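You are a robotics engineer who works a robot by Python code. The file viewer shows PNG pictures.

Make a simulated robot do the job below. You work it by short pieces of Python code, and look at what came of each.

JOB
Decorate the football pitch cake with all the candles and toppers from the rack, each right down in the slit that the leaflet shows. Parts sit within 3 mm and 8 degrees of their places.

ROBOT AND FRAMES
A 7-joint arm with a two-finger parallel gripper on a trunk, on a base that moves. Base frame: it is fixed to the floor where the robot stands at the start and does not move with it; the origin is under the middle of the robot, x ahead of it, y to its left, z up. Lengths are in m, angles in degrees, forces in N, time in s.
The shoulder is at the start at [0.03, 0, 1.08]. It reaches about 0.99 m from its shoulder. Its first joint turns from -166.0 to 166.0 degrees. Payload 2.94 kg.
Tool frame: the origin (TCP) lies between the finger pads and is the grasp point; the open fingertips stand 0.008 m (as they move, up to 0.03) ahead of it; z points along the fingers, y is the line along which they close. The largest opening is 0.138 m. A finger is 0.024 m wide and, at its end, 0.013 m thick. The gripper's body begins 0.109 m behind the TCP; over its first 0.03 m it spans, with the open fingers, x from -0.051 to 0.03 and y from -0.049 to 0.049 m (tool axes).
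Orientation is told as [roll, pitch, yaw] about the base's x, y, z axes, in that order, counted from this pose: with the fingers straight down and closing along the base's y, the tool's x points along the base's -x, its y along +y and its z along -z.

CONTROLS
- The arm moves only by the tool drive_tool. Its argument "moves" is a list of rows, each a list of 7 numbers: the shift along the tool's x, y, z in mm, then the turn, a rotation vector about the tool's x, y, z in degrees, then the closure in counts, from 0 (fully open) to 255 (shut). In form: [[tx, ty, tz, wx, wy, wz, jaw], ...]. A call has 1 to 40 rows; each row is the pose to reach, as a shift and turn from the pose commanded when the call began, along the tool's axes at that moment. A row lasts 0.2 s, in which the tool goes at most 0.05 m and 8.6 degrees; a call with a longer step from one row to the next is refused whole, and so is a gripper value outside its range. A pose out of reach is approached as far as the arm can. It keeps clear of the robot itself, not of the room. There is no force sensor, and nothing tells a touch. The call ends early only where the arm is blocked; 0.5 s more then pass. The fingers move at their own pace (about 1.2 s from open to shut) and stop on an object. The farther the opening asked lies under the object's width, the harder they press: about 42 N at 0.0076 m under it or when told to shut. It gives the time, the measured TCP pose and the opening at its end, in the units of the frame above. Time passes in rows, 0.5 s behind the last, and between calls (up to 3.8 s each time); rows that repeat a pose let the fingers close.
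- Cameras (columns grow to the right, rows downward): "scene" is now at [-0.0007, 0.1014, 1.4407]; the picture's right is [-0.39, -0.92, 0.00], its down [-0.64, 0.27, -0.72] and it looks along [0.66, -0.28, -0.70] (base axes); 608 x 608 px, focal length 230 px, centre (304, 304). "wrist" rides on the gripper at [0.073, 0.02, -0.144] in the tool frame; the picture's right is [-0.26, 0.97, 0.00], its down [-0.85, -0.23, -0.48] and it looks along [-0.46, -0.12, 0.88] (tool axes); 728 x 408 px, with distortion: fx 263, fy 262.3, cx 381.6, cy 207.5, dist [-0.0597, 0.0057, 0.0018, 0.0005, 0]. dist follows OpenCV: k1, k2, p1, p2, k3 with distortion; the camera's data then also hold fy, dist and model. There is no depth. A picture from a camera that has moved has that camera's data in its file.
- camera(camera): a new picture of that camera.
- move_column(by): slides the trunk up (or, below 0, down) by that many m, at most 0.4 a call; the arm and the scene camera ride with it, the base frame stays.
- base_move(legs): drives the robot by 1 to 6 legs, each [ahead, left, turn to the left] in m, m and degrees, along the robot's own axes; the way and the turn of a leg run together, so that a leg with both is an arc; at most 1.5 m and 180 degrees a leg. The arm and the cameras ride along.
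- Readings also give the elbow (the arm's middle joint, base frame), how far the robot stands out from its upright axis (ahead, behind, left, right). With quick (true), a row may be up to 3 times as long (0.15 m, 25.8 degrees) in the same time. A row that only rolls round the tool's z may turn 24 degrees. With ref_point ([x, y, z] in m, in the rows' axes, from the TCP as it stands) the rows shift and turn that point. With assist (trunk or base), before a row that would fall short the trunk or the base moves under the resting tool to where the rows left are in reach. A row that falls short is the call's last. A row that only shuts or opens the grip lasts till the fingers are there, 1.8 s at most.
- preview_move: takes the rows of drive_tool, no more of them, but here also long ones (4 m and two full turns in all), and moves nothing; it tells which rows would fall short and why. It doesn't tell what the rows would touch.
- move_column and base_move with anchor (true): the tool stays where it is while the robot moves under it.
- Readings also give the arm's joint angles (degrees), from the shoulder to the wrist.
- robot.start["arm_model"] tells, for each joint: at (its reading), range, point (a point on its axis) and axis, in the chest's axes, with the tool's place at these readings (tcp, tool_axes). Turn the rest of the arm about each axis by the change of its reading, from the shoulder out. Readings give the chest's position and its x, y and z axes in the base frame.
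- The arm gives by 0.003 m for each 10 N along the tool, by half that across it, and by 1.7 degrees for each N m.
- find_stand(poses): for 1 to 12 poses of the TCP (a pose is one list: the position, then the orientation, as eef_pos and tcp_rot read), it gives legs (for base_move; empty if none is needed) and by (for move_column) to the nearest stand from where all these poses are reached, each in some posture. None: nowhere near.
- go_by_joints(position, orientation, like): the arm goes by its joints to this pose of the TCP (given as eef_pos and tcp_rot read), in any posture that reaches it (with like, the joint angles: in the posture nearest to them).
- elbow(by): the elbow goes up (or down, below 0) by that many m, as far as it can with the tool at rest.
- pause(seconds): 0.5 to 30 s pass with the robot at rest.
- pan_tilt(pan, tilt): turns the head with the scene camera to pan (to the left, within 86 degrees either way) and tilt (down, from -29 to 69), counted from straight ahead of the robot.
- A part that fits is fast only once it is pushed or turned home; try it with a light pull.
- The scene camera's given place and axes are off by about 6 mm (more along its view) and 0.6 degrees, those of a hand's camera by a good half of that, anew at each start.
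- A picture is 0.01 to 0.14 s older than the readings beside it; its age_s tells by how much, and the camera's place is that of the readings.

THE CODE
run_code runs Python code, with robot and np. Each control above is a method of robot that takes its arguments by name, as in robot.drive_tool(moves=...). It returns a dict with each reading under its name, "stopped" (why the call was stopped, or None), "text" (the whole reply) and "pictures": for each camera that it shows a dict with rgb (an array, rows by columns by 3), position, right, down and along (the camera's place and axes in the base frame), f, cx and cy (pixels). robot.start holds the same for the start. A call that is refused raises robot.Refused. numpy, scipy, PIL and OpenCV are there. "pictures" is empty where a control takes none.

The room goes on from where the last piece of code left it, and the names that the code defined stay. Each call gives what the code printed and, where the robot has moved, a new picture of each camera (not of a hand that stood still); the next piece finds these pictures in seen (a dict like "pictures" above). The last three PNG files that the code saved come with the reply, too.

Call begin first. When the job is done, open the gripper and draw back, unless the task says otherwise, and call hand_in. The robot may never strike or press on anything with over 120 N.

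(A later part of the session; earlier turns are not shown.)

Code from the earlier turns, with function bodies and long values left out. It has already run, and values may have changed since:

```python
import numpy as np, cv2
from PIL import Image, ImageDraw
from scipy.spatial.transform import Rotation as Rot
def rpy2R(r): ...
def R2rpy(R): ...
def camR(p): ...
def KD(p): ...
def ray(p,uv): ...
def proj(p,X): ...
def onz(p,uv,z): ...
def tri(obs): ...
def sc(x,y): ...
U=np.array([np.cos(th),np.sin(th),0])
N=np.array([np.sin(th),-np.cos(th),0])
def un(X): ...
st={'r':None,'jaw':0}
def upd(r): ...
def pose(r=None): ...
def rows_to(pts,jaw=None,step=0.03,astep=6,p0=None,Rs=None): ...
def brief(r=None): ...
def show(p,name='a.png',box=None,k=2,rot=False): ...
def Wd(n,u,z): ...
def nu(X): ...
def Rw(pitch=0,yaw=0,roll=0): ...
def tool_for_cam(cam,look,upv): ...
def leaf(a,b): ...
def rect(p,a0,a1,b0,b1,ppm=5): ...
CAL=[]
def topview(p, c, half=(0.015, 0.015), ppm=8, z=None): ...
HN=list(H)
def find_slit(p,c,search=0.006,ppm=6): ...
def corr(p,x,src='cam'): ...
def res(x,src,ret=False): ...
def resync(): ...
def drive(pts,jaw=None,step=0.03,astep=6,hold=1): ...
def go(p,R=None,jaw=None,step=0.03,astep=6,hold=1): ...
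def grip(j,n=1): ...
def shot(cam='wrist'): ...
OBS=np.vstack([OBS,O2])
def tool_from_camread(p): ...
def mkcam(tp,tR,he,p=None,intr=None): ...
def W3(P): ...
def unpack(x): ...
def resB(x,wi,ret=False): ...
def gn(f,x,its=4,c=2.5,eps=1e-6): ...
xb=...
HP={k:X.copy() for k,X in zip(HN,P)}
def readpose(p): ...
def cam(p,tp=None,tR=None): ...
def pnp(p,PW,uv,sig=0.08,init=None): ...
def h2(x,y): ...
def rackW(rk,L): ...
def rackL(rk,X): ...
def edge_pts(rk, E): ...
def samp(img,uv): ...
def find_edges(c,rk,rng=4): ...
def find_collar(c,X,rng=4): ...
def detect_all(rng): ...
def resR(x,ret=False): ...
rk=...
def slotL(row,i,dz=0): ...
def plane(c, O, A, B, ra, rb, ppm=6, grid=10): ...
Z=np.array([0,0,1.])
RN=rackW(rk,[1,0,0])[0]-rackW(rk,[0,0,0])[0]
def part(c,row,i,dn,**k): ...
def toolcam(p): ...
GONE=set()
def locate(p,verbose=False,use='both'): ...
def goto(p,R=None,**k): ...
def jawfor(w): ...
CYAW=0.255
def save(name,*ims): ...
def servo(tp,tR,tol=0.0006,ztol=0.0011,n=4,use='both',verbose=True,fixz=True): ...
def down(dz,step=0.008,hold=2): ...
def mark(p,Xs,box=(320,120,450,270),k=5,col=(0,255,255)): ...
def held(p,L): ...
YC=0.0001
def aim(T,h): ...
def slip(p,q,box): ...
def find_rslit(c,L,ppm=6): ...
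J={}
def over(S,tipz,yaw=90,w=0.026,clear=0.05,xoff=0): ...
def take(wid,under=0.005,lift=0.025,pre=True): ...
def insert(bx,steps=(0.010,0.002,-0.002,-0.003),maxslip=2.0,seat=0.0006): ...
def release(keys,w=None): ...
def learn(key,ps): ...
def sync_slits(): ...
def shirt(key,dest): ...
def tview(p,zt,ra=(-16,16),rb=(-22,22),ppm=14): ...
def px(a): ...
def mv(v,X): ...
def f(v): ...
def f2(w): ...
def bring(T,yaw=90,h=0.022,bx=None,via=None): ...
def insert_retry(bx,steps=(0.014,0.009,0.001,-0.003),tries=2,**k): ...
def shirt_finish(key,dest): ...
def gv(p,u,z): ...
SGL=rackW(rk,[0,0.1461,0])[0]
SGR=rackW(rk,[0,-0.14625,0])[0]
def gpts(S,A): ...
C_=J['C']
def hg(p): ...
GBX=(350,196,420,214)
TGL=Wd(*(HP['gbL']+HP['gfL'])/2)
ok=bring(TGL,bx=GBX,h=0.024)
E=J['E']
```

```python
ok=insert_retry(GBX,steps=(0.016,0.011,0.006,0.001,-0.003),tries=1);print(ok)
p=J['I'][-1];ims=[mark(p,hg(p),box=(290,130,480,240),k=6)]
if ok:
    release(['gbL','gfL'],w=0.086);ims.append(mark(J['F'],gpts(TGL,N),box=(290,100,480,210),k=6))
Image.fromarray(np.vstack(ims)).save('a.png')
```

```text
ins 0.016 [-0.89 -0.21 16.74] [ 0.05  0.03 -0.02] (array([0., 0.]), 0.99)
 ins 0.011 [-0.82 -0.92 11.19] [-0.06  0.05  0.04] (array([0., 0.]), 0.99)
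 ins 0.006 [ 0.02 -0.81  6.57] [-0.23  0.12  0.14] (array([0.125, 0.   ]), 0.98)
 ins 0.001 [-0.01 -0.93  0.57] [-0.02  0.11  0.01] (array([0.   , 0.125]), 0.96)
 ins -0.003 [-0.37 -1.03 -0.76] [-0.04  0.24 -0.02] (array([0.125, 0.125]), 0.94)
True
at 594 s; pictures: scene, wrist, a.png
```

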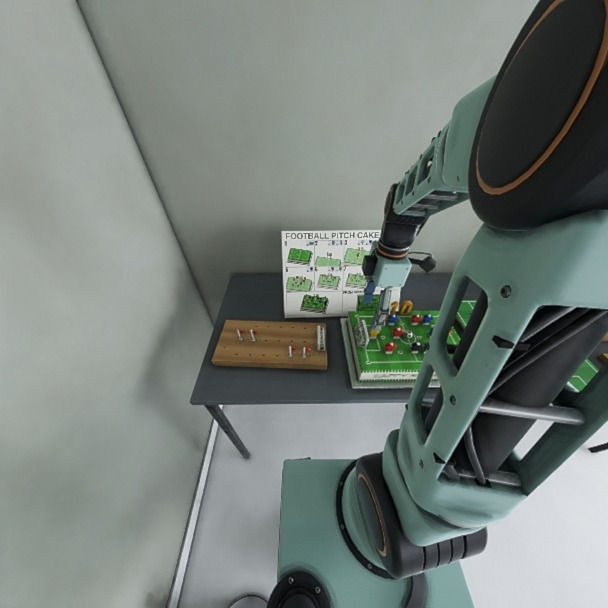

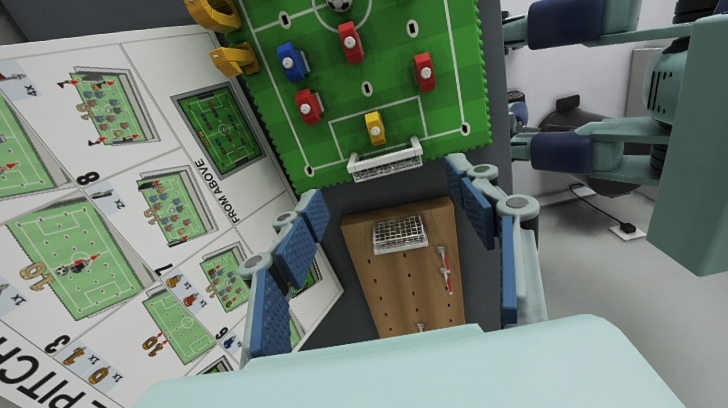

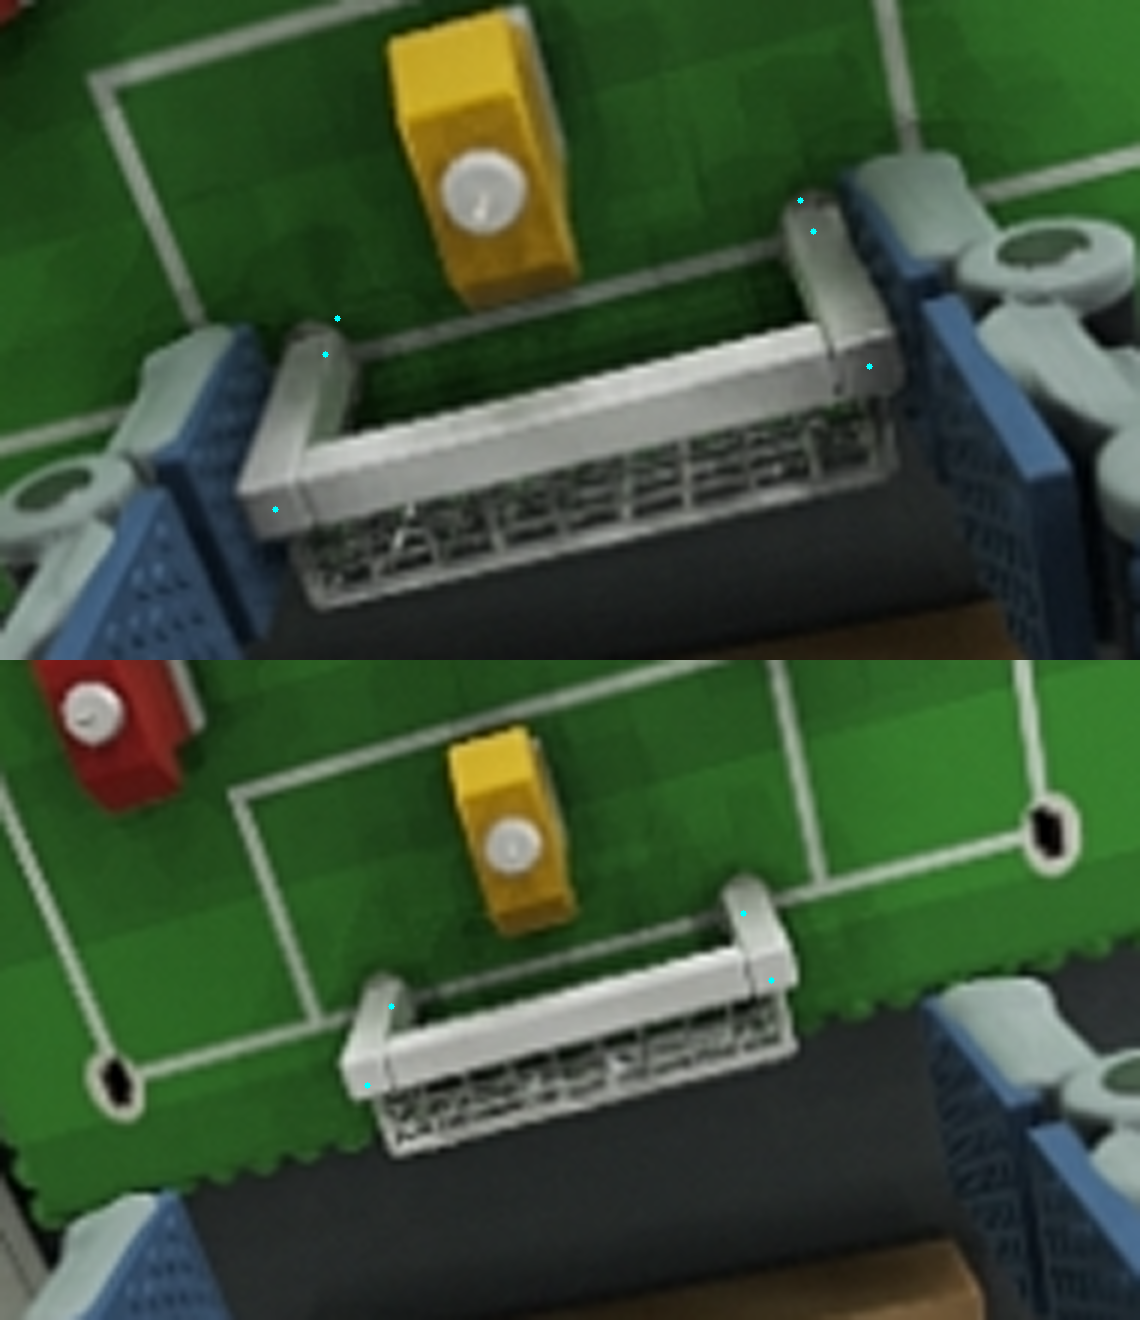

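```python
he_,intr_,P_,V_=unpack(xb)
for p,v in zip(CAL,V_):
    p['ep']=p['tp']+v[:3];p['eR']=Rot.from_rotvec(v[3:]).as_matrix()@p['tR']
CN=Rot.from_euler('z',CYAW,degrees=True).apply(N);CU=Rot.from_euler('z',CYAW,degrees=True).apply(U)
def avg(k,ppm=16):
    j=HN.index(k);acc=[];X=Wd(*HP[k])
    for i in OBS[OBS[:,1]==j][:,0].astype(int):
        c=cam(CAL[i]);d=(X-c['position'])@c['along']
        if d<0.26: acc.append(plane(c,X,-CU,CN,(-10,10),(-8,8),ppm,grid=0).astype(float))
    im=np.mean(acc,0).astype(np.uint8);print(k,len(acc),end='; ')
    cv2.line(im,(10*ppm,0),(10*ppm,16*ppm),(255,0,255),1);cv2.line(im,(0,8*ppm),(20*ppm,8*ppm),(255,0,255),1)
    for t in range(-9,10): cv2.circle(im,((10+t)*ppm,8*ppm),1,(0,255,255),-1)
    for t in range(-7,8): cv2.circle(im,(10*ppm,(8+t)*ppm),1,(0,255,255),-1)
    return im
Image.fromarray(np.vstack([np.hstack([avg(k) for k in ks]) for ks in (('cbL','one','b-1','cbR'),('gbL','m0','m2','gbR'),('gfL','f0','b2','gfR'),('cfL','f-2','f2','cfR'))])).save('a.png')
```

```text
cbL 14; one 22; b-1 26; cbR 14; gbL 14; m0 34; m2 31; gbR 14; gfL 16; f0 34; b2 26; gfR 17; cfL 15; f-2 25; f2 23; cfR 14;
at 594 s; pictures: a.png
```

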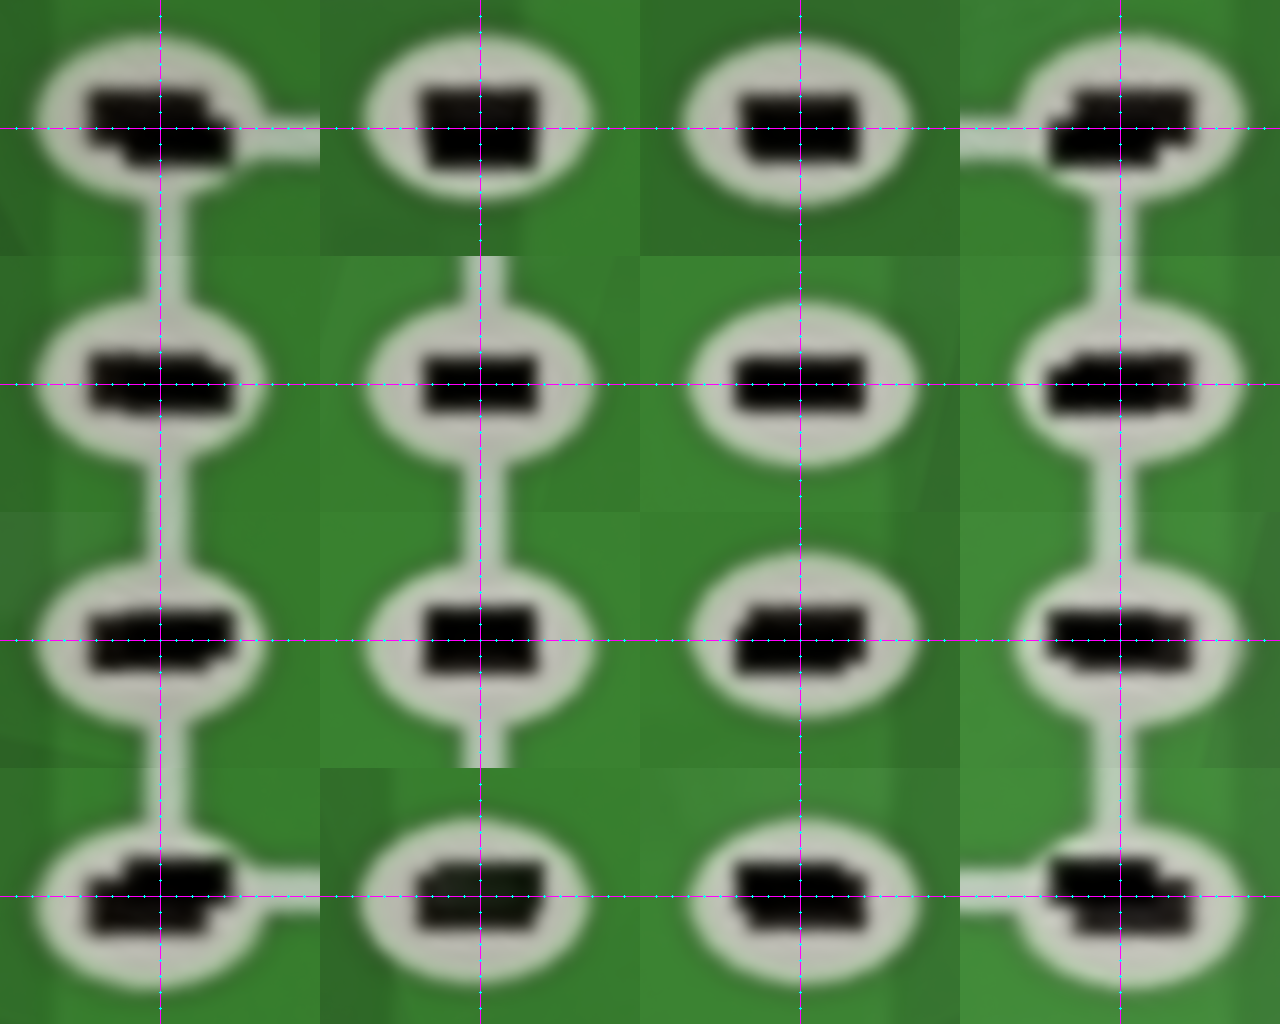

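```python
C0=Wd(*HP['m0'])
def cake(dn,du): return C0+CN*dn+CU*du
TGR=cake(0,-0.1361)
over(SGR,0.010,w=0.084,clear=0.048);brief()
im=mark(J['A'],gpts(SGR,RN),box=(290,140,480,240),k=6)
save('a.png',im)
```

```text
servo [0.69 0.84 0.87] [-0.25 -0.11  0.14] slits 0 rackpts 12 edge 59 med 0.07/0.18 sd [0.17 0.14 0.23] vs read [ 0.2 -0.7 -0.1]
 servo [0.9  0.2  0.76] [-0.22 -0.14  0.16] slits 0 rackpts 10 edge 26 med 0.08/0.29 sd [0.16 0.12 0.2 ] vs read [-0.4 -0.2  0.1]
 servo [-0.13  0.19  0.68] [-0.23 -0.07  0.15] 
598.8 [0.7747, -0.0566, 0.8684] [0.1, -0.2, 33.2] 0.0861 [-20.7, 23.4, -11.7, 119.5, 8.1, 37.9, -84.0]
at 599 s; pictures: scene, wrist, a.png
```

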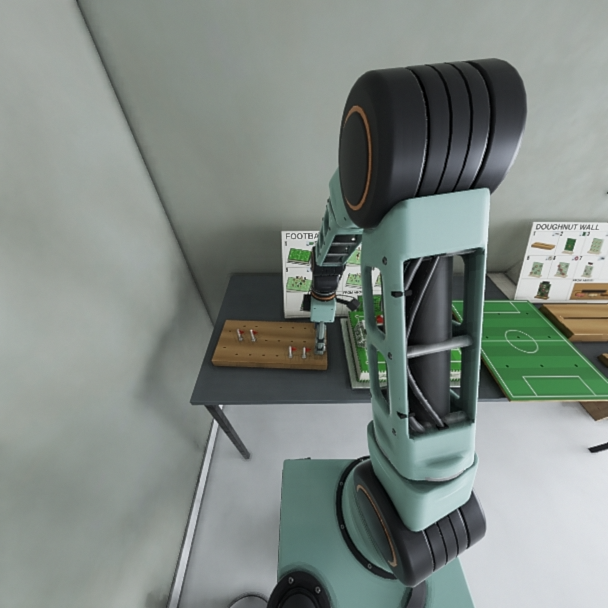

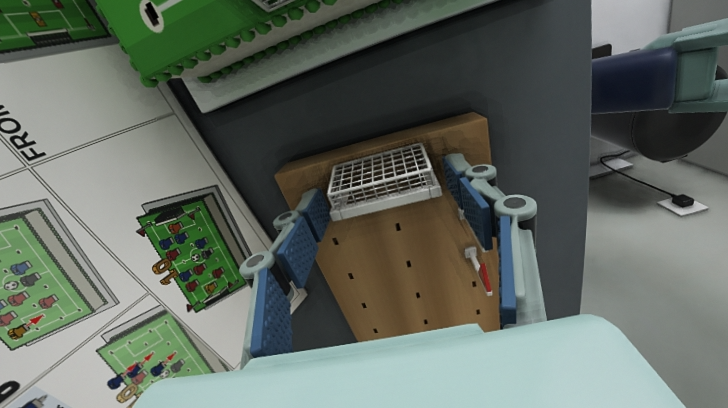

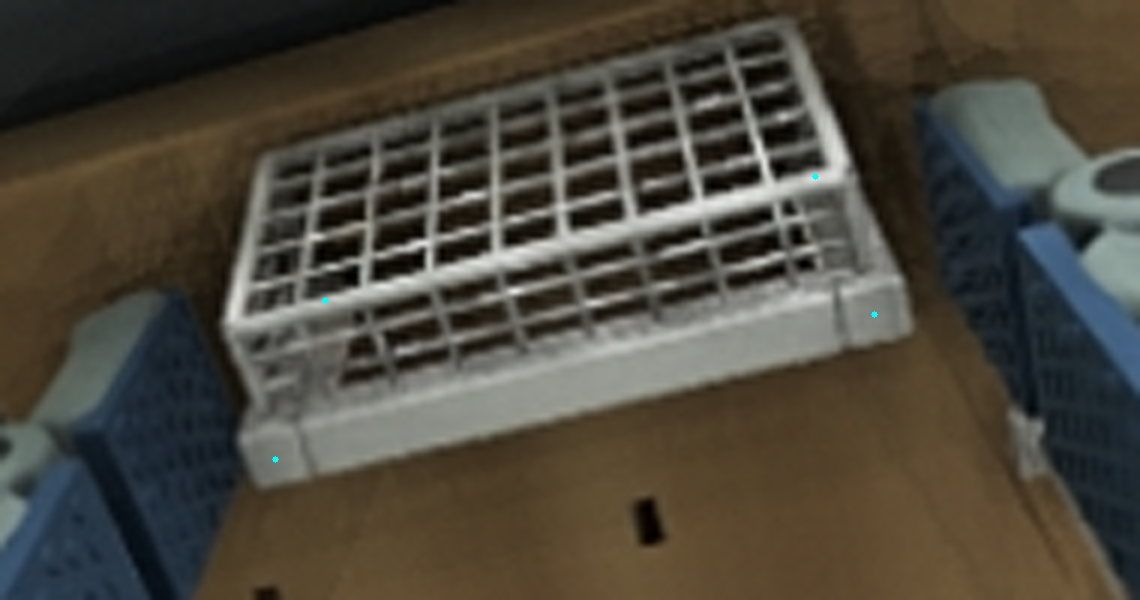

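```python
take(0.0705,0.010)
GBX=(340,190,430,214)
print(slip(J['A'],J['B'],GBX),slip(J['B'],J['C'],GBX))
print('goal yaw in tool',np.degrees(np.arctan2(*(J['B']['eR'].T@RN)[:2])))
ok=bring(TGR,bx=GBX,h=0.024);print(ok)
E=J.get('E',J['D']);print(E.get('err'))
Image.fromarray(np.vstack([mark(J['C'],hg(J['C']),box=(290,130,480,240),k=6),mark(locate(E,use='cake'),hg(E)+[cake(0.032,-0.136),cake(-0.032,-0.136)],box=(290,130,480,240),k=6)])).save('a.png')
```

```text
open 0.0708 slot in tool [ 0.28  0.13 39.63] moved [0.01 0.32 0.31]
lifted 0.0708
(array([-0.75 , -0.125]), 0.97) (array([-0.125, -0.125]), 0.96)
goal yaw in tool -179.8549946356333
carry slip (array([-2.625, -8.   ]), 0.84) 0.0708
False
None
at 607 s; pictures: scene, wrist, a.png
```

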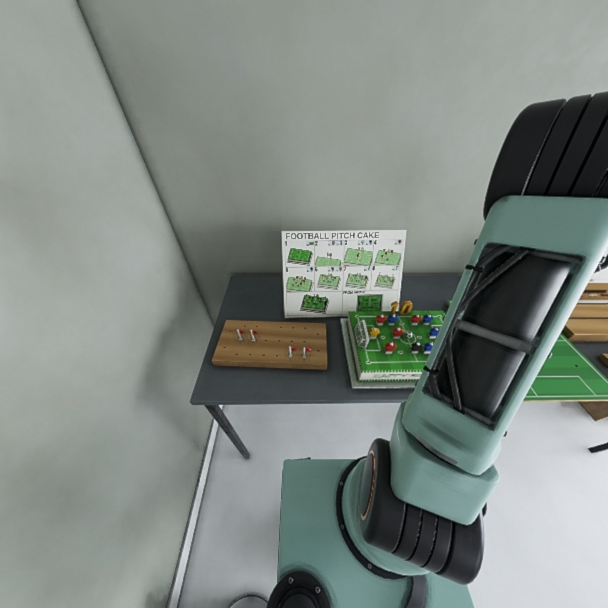

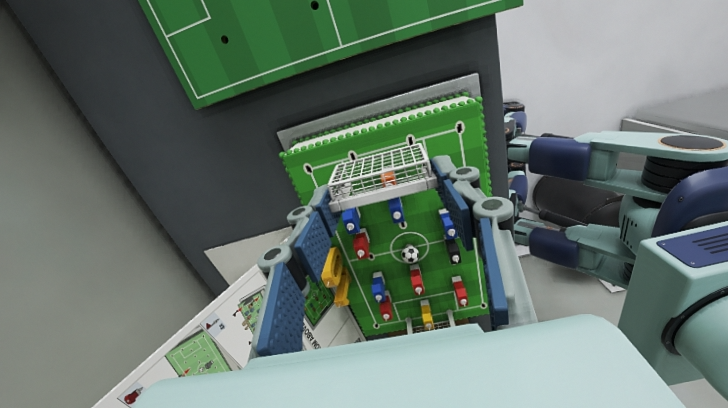

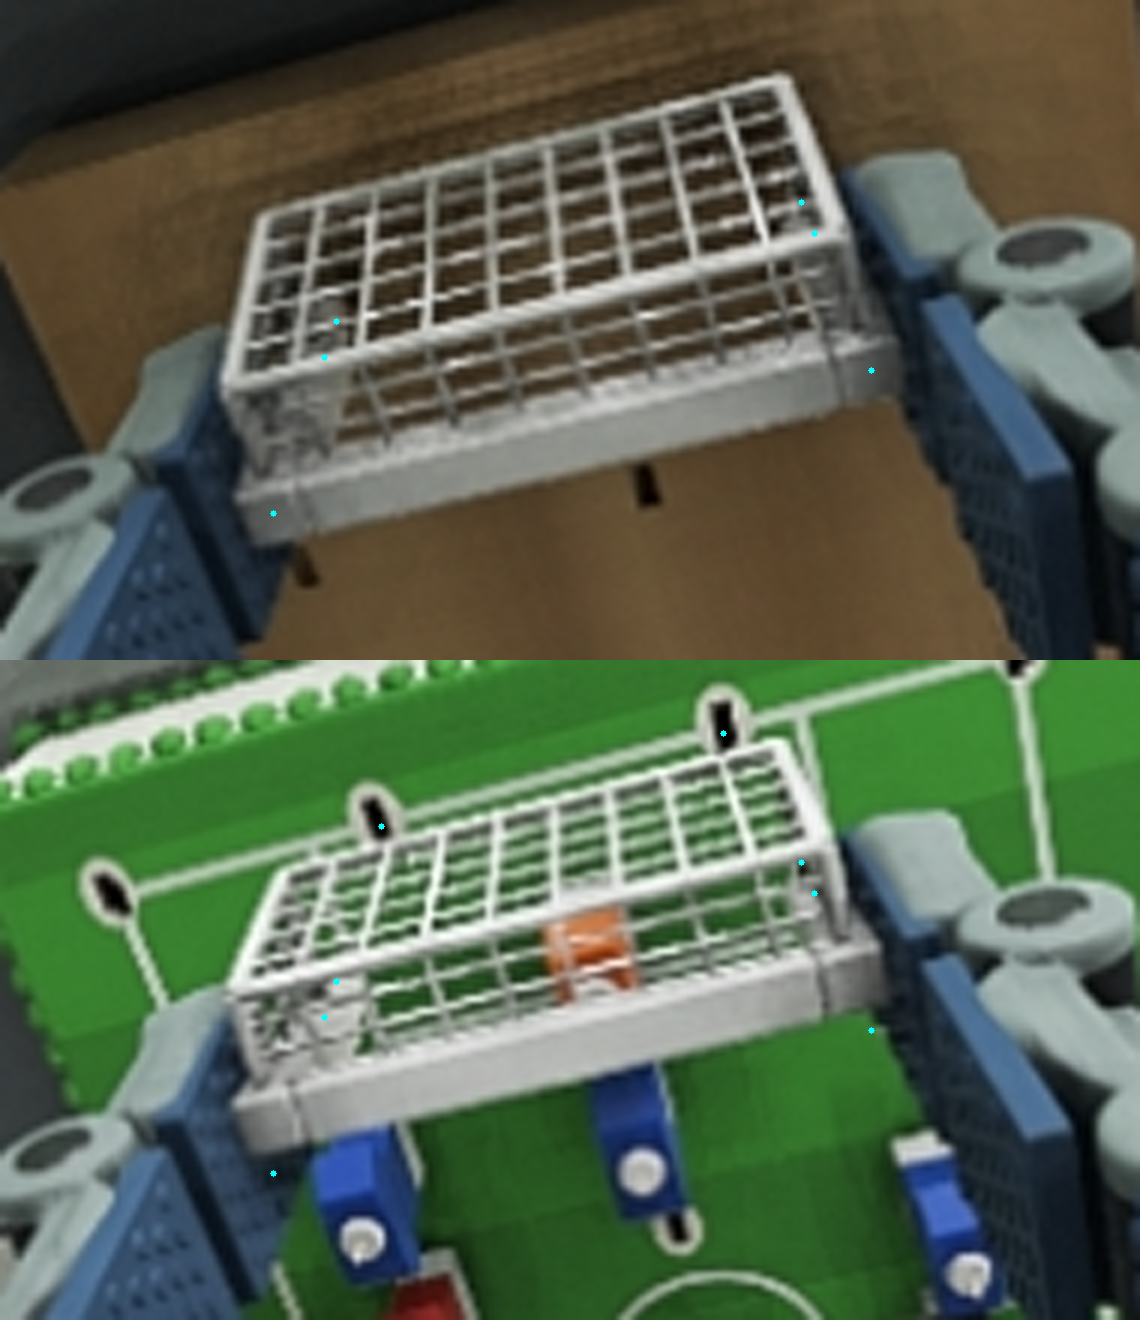

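```python
D0=J['D'];grip(255,2);D1=locate(shot(),True,use='cake');print(st['r']['opening'],slip(D0,D1,(335,150,430,208)))
def gridim(p,box,k):
    im=show(p,None,box=box,k=k).copy()
    return im
BXG=(320,135,450,228)
Image.fromarray(gridim(J['C'],BXG,11)).save('a.png');Image.fromarray(gridim(D1,BXG,11)).save('b.png')
```

```text
slits 4 rackpts 0 edge 0 med 0.02/0.00 sd [0.14 0.14 0.17] vs read [-1.1 -0.3 -0.2]
0.0708 (array([0., 0.]), 1.0)
at 607 s; pictures: scene, wrist, a.png, b.png
```

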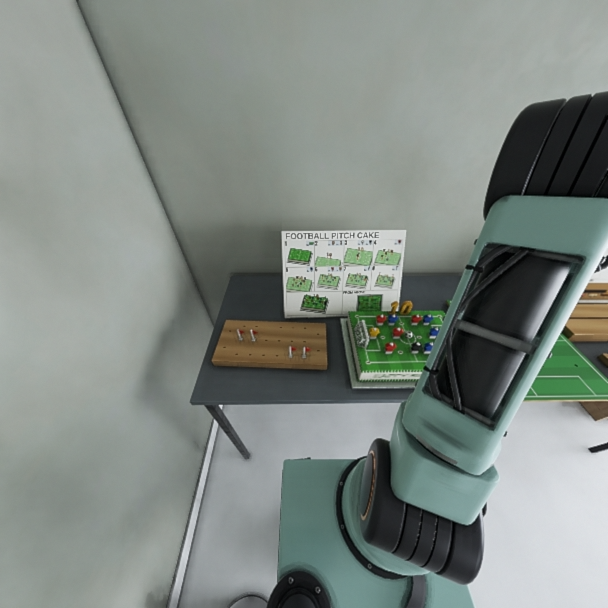

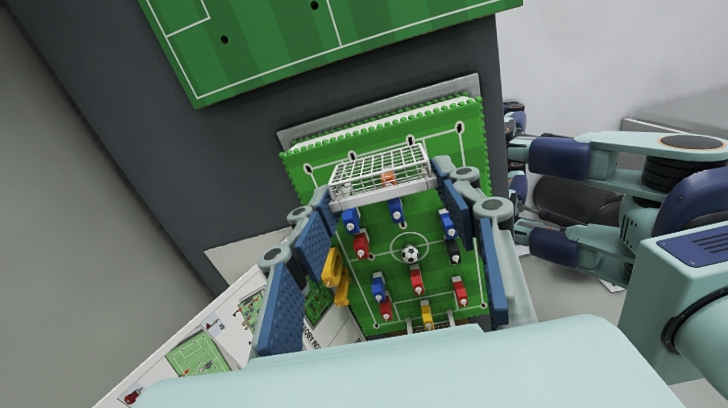

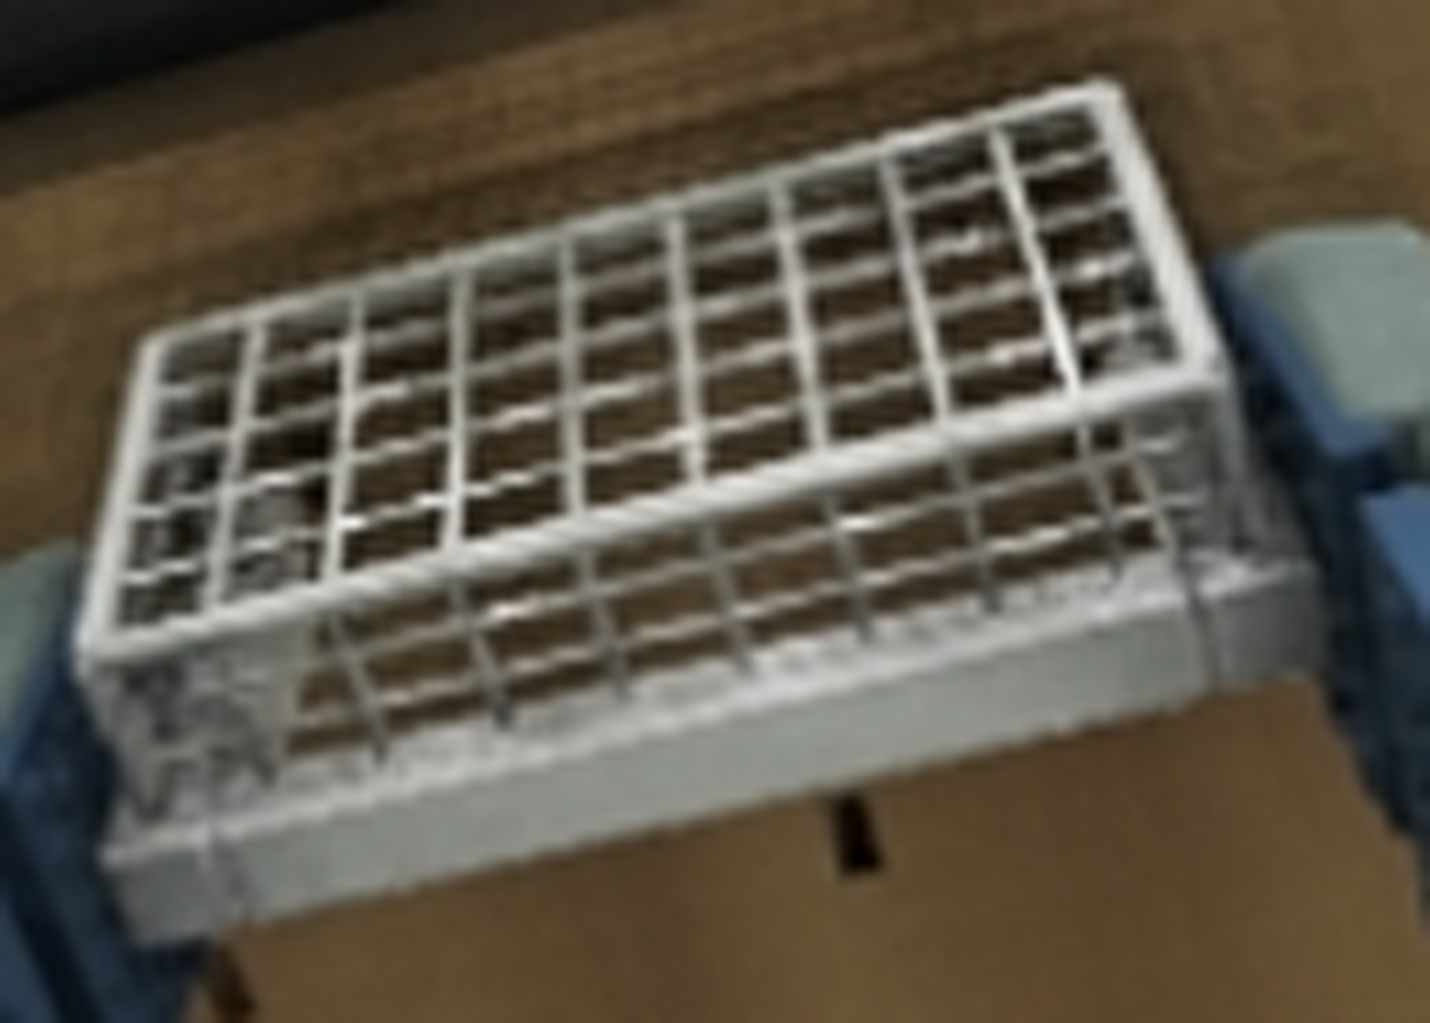

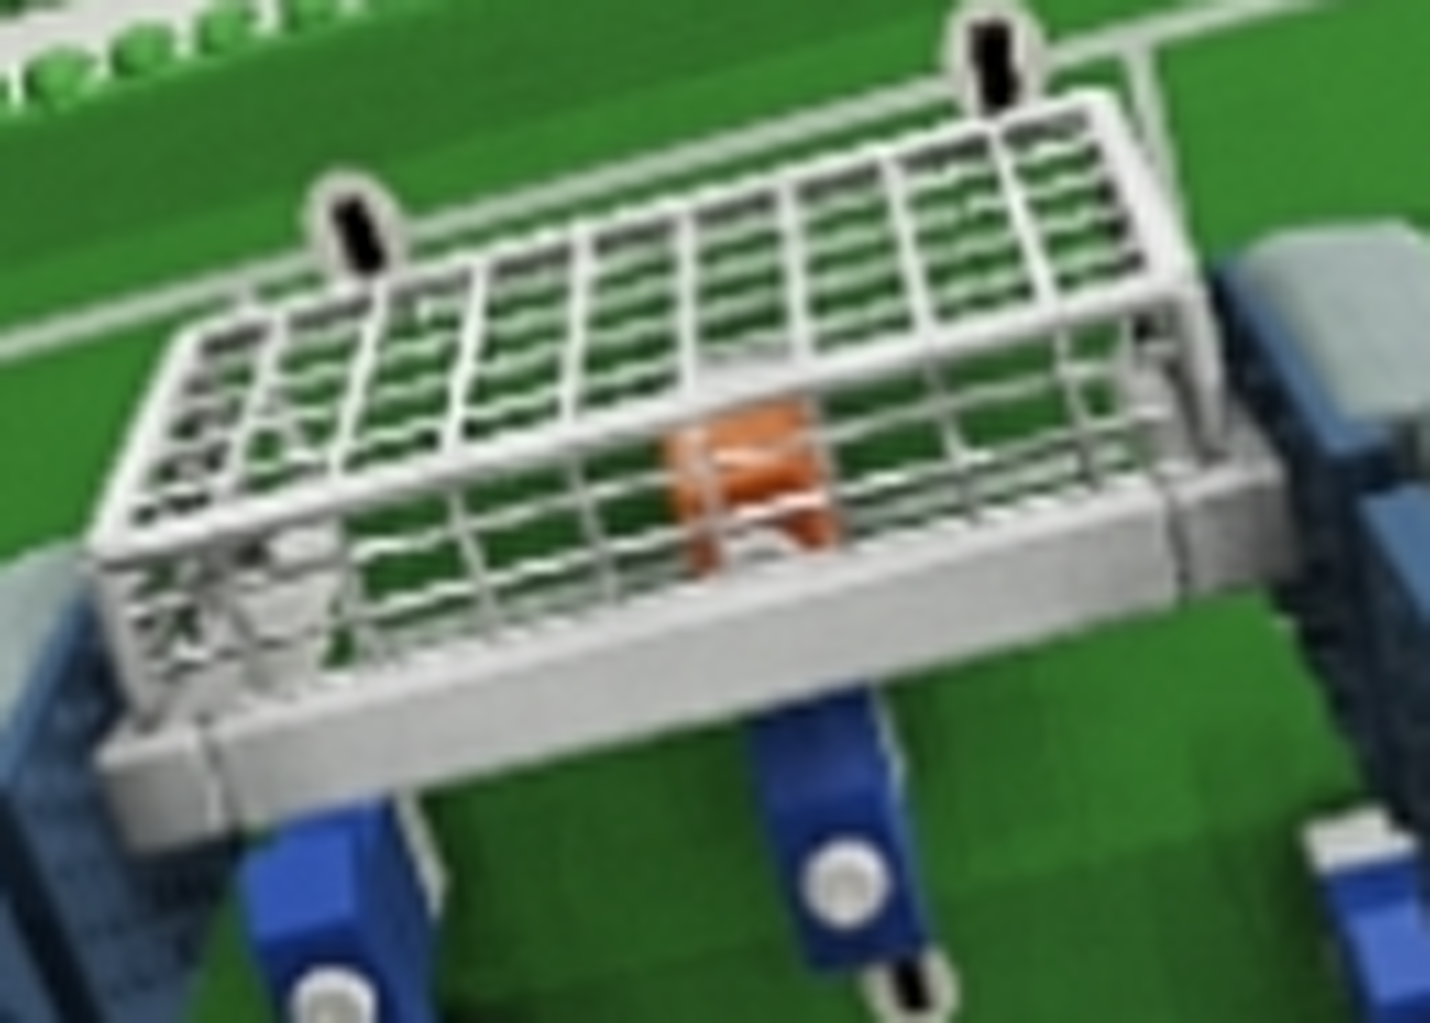

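```python
def pg(a): return np.array(BXG[:2])+(np.array(a,float)+0.5)/11-0.5
botC=[(152,345),(255,320),(355,293),(460,265),(567,236),(673,208),(778,181),(886,153),(995,124),(1105,95)]
botD=[(190,335),(282,311),(380,286),(482,259),(583,233),(686,206),(788,180),(890,154),(993,128),(1098,103)]
topC=[(95,648),(208,622),(330,590),(450,560),(575,528),(698,497),(821,466),(946,435),(1075,404),(1205,372)]
topD=[(108,545),(218,518),(333,489),(450,460),(570,430),(688,400),(806,370),(928,340),(1050,309),(1175,278)]
barC=[(210,825),(247,920),(1187,585),(1220,685),(105,852),(135,945),(1310,565),(1325,655)]
barD=[(205,730),(228,830),(1168,490),(1187,595),(100,755),(130,852),(1280,460),(1298,570)]
tc=toolcam(J['C']);O=J['SL'].copy();zs=O[2]
ys=np.linspace(-1,1,10)
def fm(m): return np.r_[(proj(tc,np.c_[np.full(10,m[0]),YC+ys*m[4],np.full(10,zs-m[1])])-pg(botC)).ravel()/0.3,(proj(tc,np.c_[np.full(10,m[2]),YC+ys*m[4],np.full(10,zs-m[3])])-pg(topC)).ravel()/0.3,(m[4]-0.032)/0.0005]
m,sd=gn(fm,np.array([0.019,0.002,0.014,0.038,0.032]),5);print(m*1000,sd*1000,np.abs(fm(m)).max())
PT=np.vstack([onz(tc,pg(botC),zs-m[1]),onz(tc,pg(topC),zs-m[3]),onz(tc,pg(barC),zs-0.0405)]);print(np.round(PT[20:]*1000,1))
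UD=pg(botD+topD+barD);sg=np.r_[np.full(20,0.3),np.full(8,0.5)]
def mv(v,X): return (X-O)@Rot.from_rotvec([0,v[2],v[3] if len(v)>3 else 0]).as_matrix().T+O+[v[0],0,v[1]]
def f(v): return ((proj(tc,mv(v,PT))-UD)/sg[:,None]).ravel()
for nn in (3,4):
    v,sd=gn(f,np.zeros(nn),6);print(v[:2]*1000,np.degrees(v[2:]),sd[:2]*1000,np.degrees(sd[2:]),np.round(np.sqrt(np.mean(f(v)**2)),2))
    print('tip',mv(v,O+[0,0,0.014])*1000)
```

```text
[21.4962  5.5086 14.9392 38.6927 31.5629] [0.1637 0.5321 0.1641 0.3953 0.0958] 0.9097343501609128
[[  3.5 -28.3  -0.9]
 [ -3.  -28.3  -0.9]
 [  3.7  28.2  -0.9]
 [ -2.7  28.9  -0.9]
 [  3.4 -34.7  -0.9]
 [ -2.9 -35.3  -0.9]
 [  3.2  34.9  -0.9]
 [ -2.4  34.8  -0.9]]
[-3.2756  5.6911] [-9.0083] [0.1059 0.2661] [0.1636] 0.79
tip [-5.1859  0.1    59.1436]
[-3.1926  5.3792] [-9.0545  0.281 ] [0.1083 0.2813] [0.1617 0.0945] 0.68
tip [-5.114   0.0946 58.8299]
at 607 s; pictures: none, as the robot has not moved
```

```python
v3=np.array([-0.00323,0.0055,np.radians(-9.03)])
RP=Rot.from_rotvec([0,v3[2],0]).as_matrix();SL=O+[v3[0],0,v3[1]];J['SL']=SL
Rc=Rw(0,90+CYAW)@RP.T;J['Rc']=Rc;T=TGR;J['T']=T
goto(T+Z*0.07-Rc@SL,Rc,step=0.01,astep=3,hold=1)
goto(T+Z*0.026-Rc@SL+N*0.001,Rc,step=0.01,hold=2)
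J['E']=E=servo(lambda p:T+Z*0.026-p['eR']@SL,Rc,use='cake',ztol=0.003,n=4);brief()
GB2=(345,180,425,204);print(slip(D1,E,GB2),E['err'])
def hg2(p): return [held(p,SL+RP@[0,s*0.032,z]) for s in(-1,1) for z in(0,-0.0405,0.014)]
save('a.png',mark(E,hg2(E)+[cake(0.032,-0.136),cake(-0.032,-0.136)],box=(305,130,465,230),k=9))
```

```text
servo [1.4  1.24 0.92] [-0.16 -0.24  0.09] slits 3 rackpts 0 edge 0 med 0.02/0.00 sd [0.09 0.11 0.12] vs read [-2.   0.6  0.3]
 servo [0.36 0.17 0.87] [-0.18 -0.27  0.06] 
610.7 [0.4437, -0.2831, 0.9428] [0.2, 8.9, 36.1] 0.0708 [12.6, 27.7, -29.3, 101.3, 8.2, 48.8, -134.0]
(array([-0.125,  0.125]), 0.91) {'b0': [0.04, 0.03], 'cbR': [-0.02, -0.08], 'cfR': [-0.01, 0.04]}
at 611 s; pictures: scene, wrist, a.png
```

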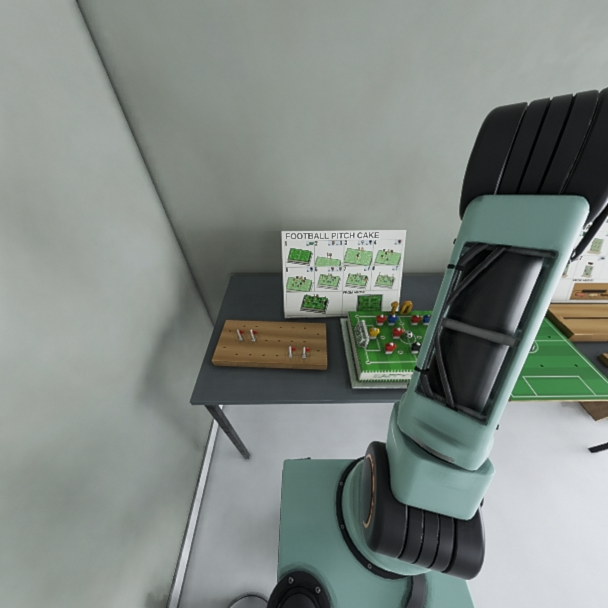

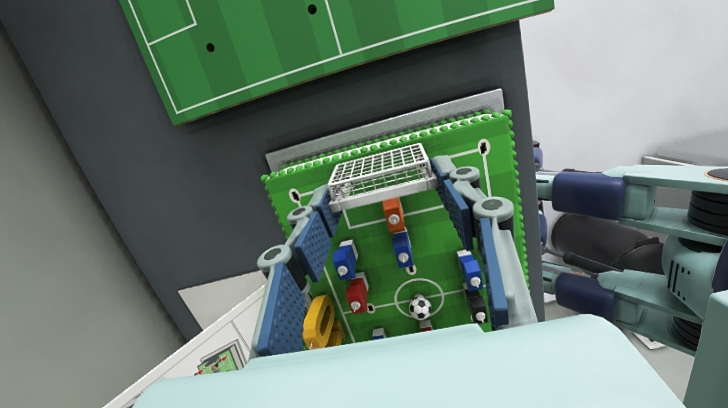

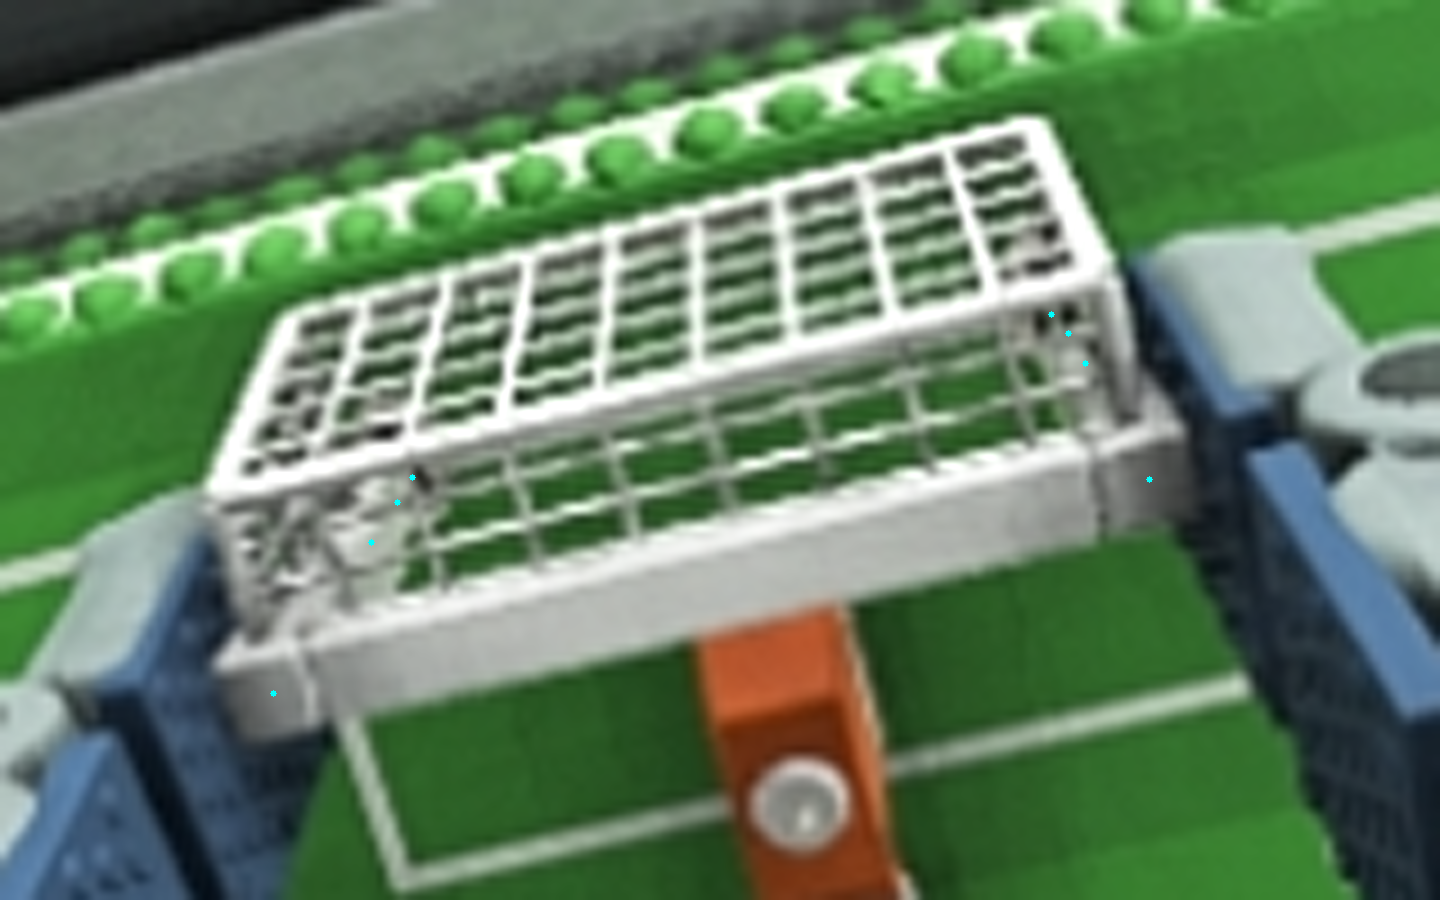

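```python
ok=insert(GB2,steps=(0.018,0.014,0.010,0.005,0.001,-0.002,-0.0035),maxslip=1.2);print(ok)
p=J['I'][-1];save('a.png',mark(p,hg2(p),box=(305,130,465,230),k=9))
```

```text
ins 0.018 [-0.64  0.81 17.92] [-0.02 -0.06 -0.02] (array([0., 0.]), 0.99)
 ins 0.014 [-0.22  0.8  13.75] [-0.05 -0.05 -0.02] (array([0., 0.]), 0.98)
 ins 0.01 [0.21 0.62 9.56] [-0.06  0.01 -0.02] (array([0., 0.]), 0.97)
 ins 0.005 [0.13 1.04 3.98] [-0.08 -0.05  0.01] (array([0., 0.]), 0.96)
 ins 0.001 [-0.64  1.    1.34] [-0.02 -0.04 -0.01] (array([0., 0.]), 0.95)
 ins -0.002 [-0.68  0.98 -1.51] [-0.08 -0.26  0.05] (array([0., 0.]), 0.95)
 ins -0.0035 [-0.68  1.   -1.46] [-0.09 -0.27  0.1 ] (array([0., 0.]), 0.95)
True
at 617 s; pictures: scene, wrist, a.png
```

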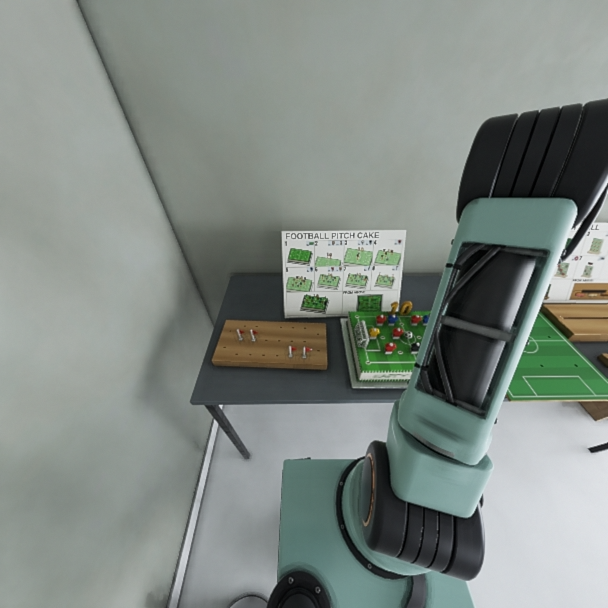

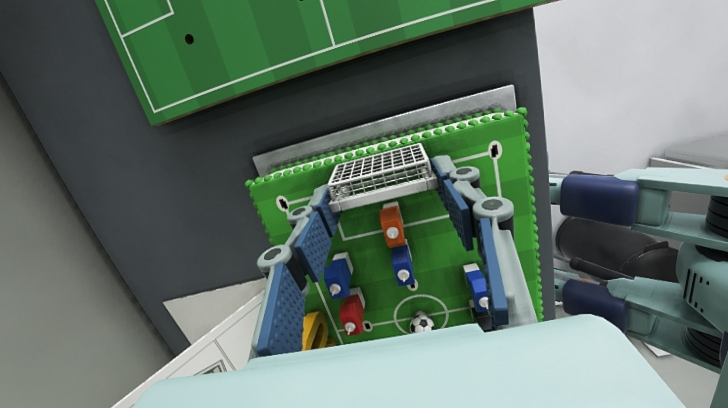

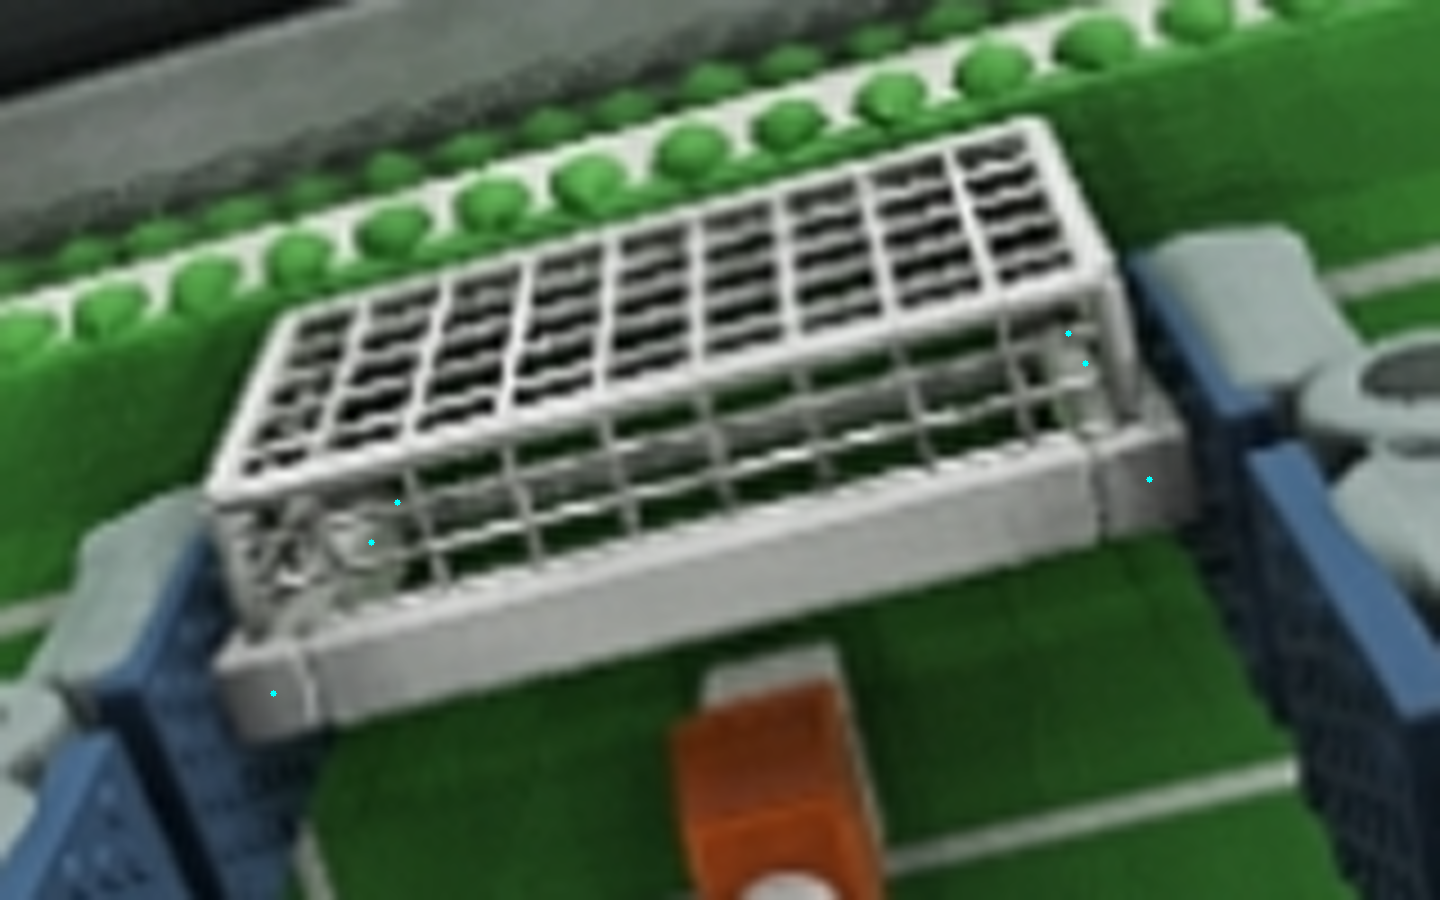

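```python
release(['gbR','gfR'],w=0.086);F=J['F']
im1=mark(F,gpts(TGR,CN),box=(310,100,460,250),k=5)
go(st['cp'],Rw(0,90),hold=0)
for s_,u in ((1,0.1461),(-1,-0.14625)):
    pass
over(rackW(rk,slotL('m',0))[0],0.014,w=0.020,clear=0.048);brief()
save('a.png',im1,mark(J['A'],[J['S'],J['S']+Z*0.05]))
```

```text
servo [ 0.99 -0.24 -1.29] [-0.11  0.01  0.03] slits 0 rackpts 8 edge 64 med 0.16/0.19 sd [0.11 0.12 0.16] vs read [ 0.1 -0.2  0.3]
 servo [-0.15  0.08  0.24] [-0.16 -0.03  0.02] slits 0 rackpts 8 edge 60 med 0.23/0.25 sd [0.07 0.08 0.11] vs read [ 0.4 -0.4 -0.5]
628.9 [0.9816, 0.0796, 0.8728] [0.1, -0.2, 33.2] 0.0201 [-42.6, 36.5, -6.1, 94.8, 4.9, 49.0, -53.1]
at 629 s; pictures: scene, wrist, a.png
```

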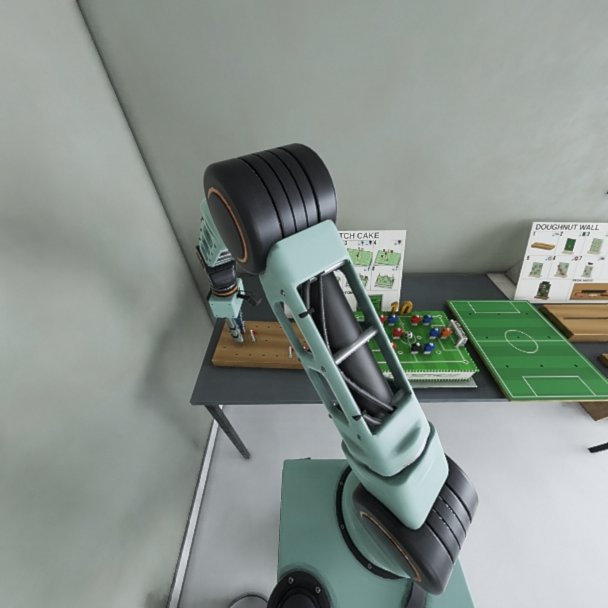

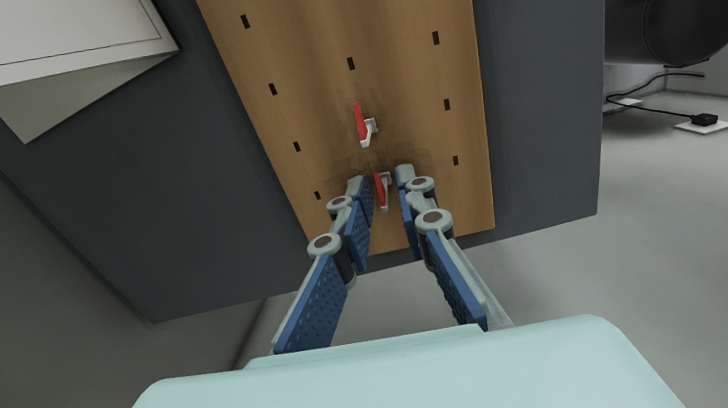

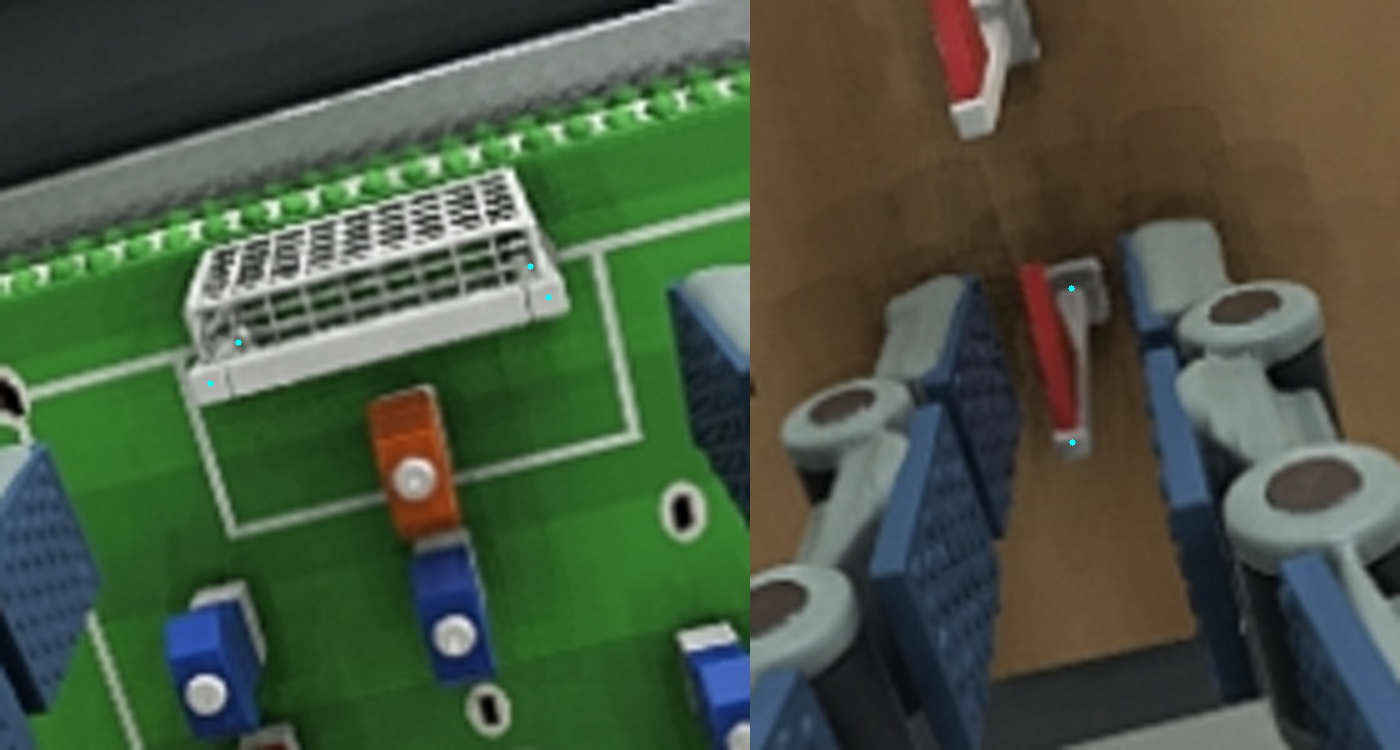

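```python
take(0.0045,None);GONE.add(('m',0))
FBX=(374,172,390,213)
print(slip(J['B'],J['C'],FBX))
CT={'cbL':cake(0.084,0.136),'cfL':cake(-0.084,0.136),'cbR':cake(0.084,-0.136),'cfR':cake(-0.084,-0.136)}
ok=bring(CT['cbL'],bx=FBX,h=0.024);print(ok)
def hf(p): return [held(p,J['SL']+[0,0,z]) for z in(0,-0.05,0.014)]
E=J.get('E',J['D']);locate(E,use='cake')
save('a.png',*[mark(p,hf(p),box=(350,140,420,230),k=7) for p in (J['B'],J['C'])],mark(E,hf(E)+[J['T']],box=(350,140,420,230),k=7))
```

```text
open 0.004 slot in tool [ 0.1   0.28 43.79] moved [0.05 0.04 0.03]
lifted 0.004
(array([ 0.125, -0.125]), 0.98)
carry slip (array([0.125, 0.125]), 0.98) 0.004
 servo [ 0.85  0.79 -0.41] [-0.02 -0.09  0.31] slits 2 rackpts 0 edge 0 med 0.01/0.00 sd [0.1  0.12 0.27] vs read [-0.   1.1  0.3]
 servo [-0.57 -0.33 -0.4 ] [-0.04 -0.15  0.29] 
True
at 639 s; pictures: scene, wrist, a.png
```

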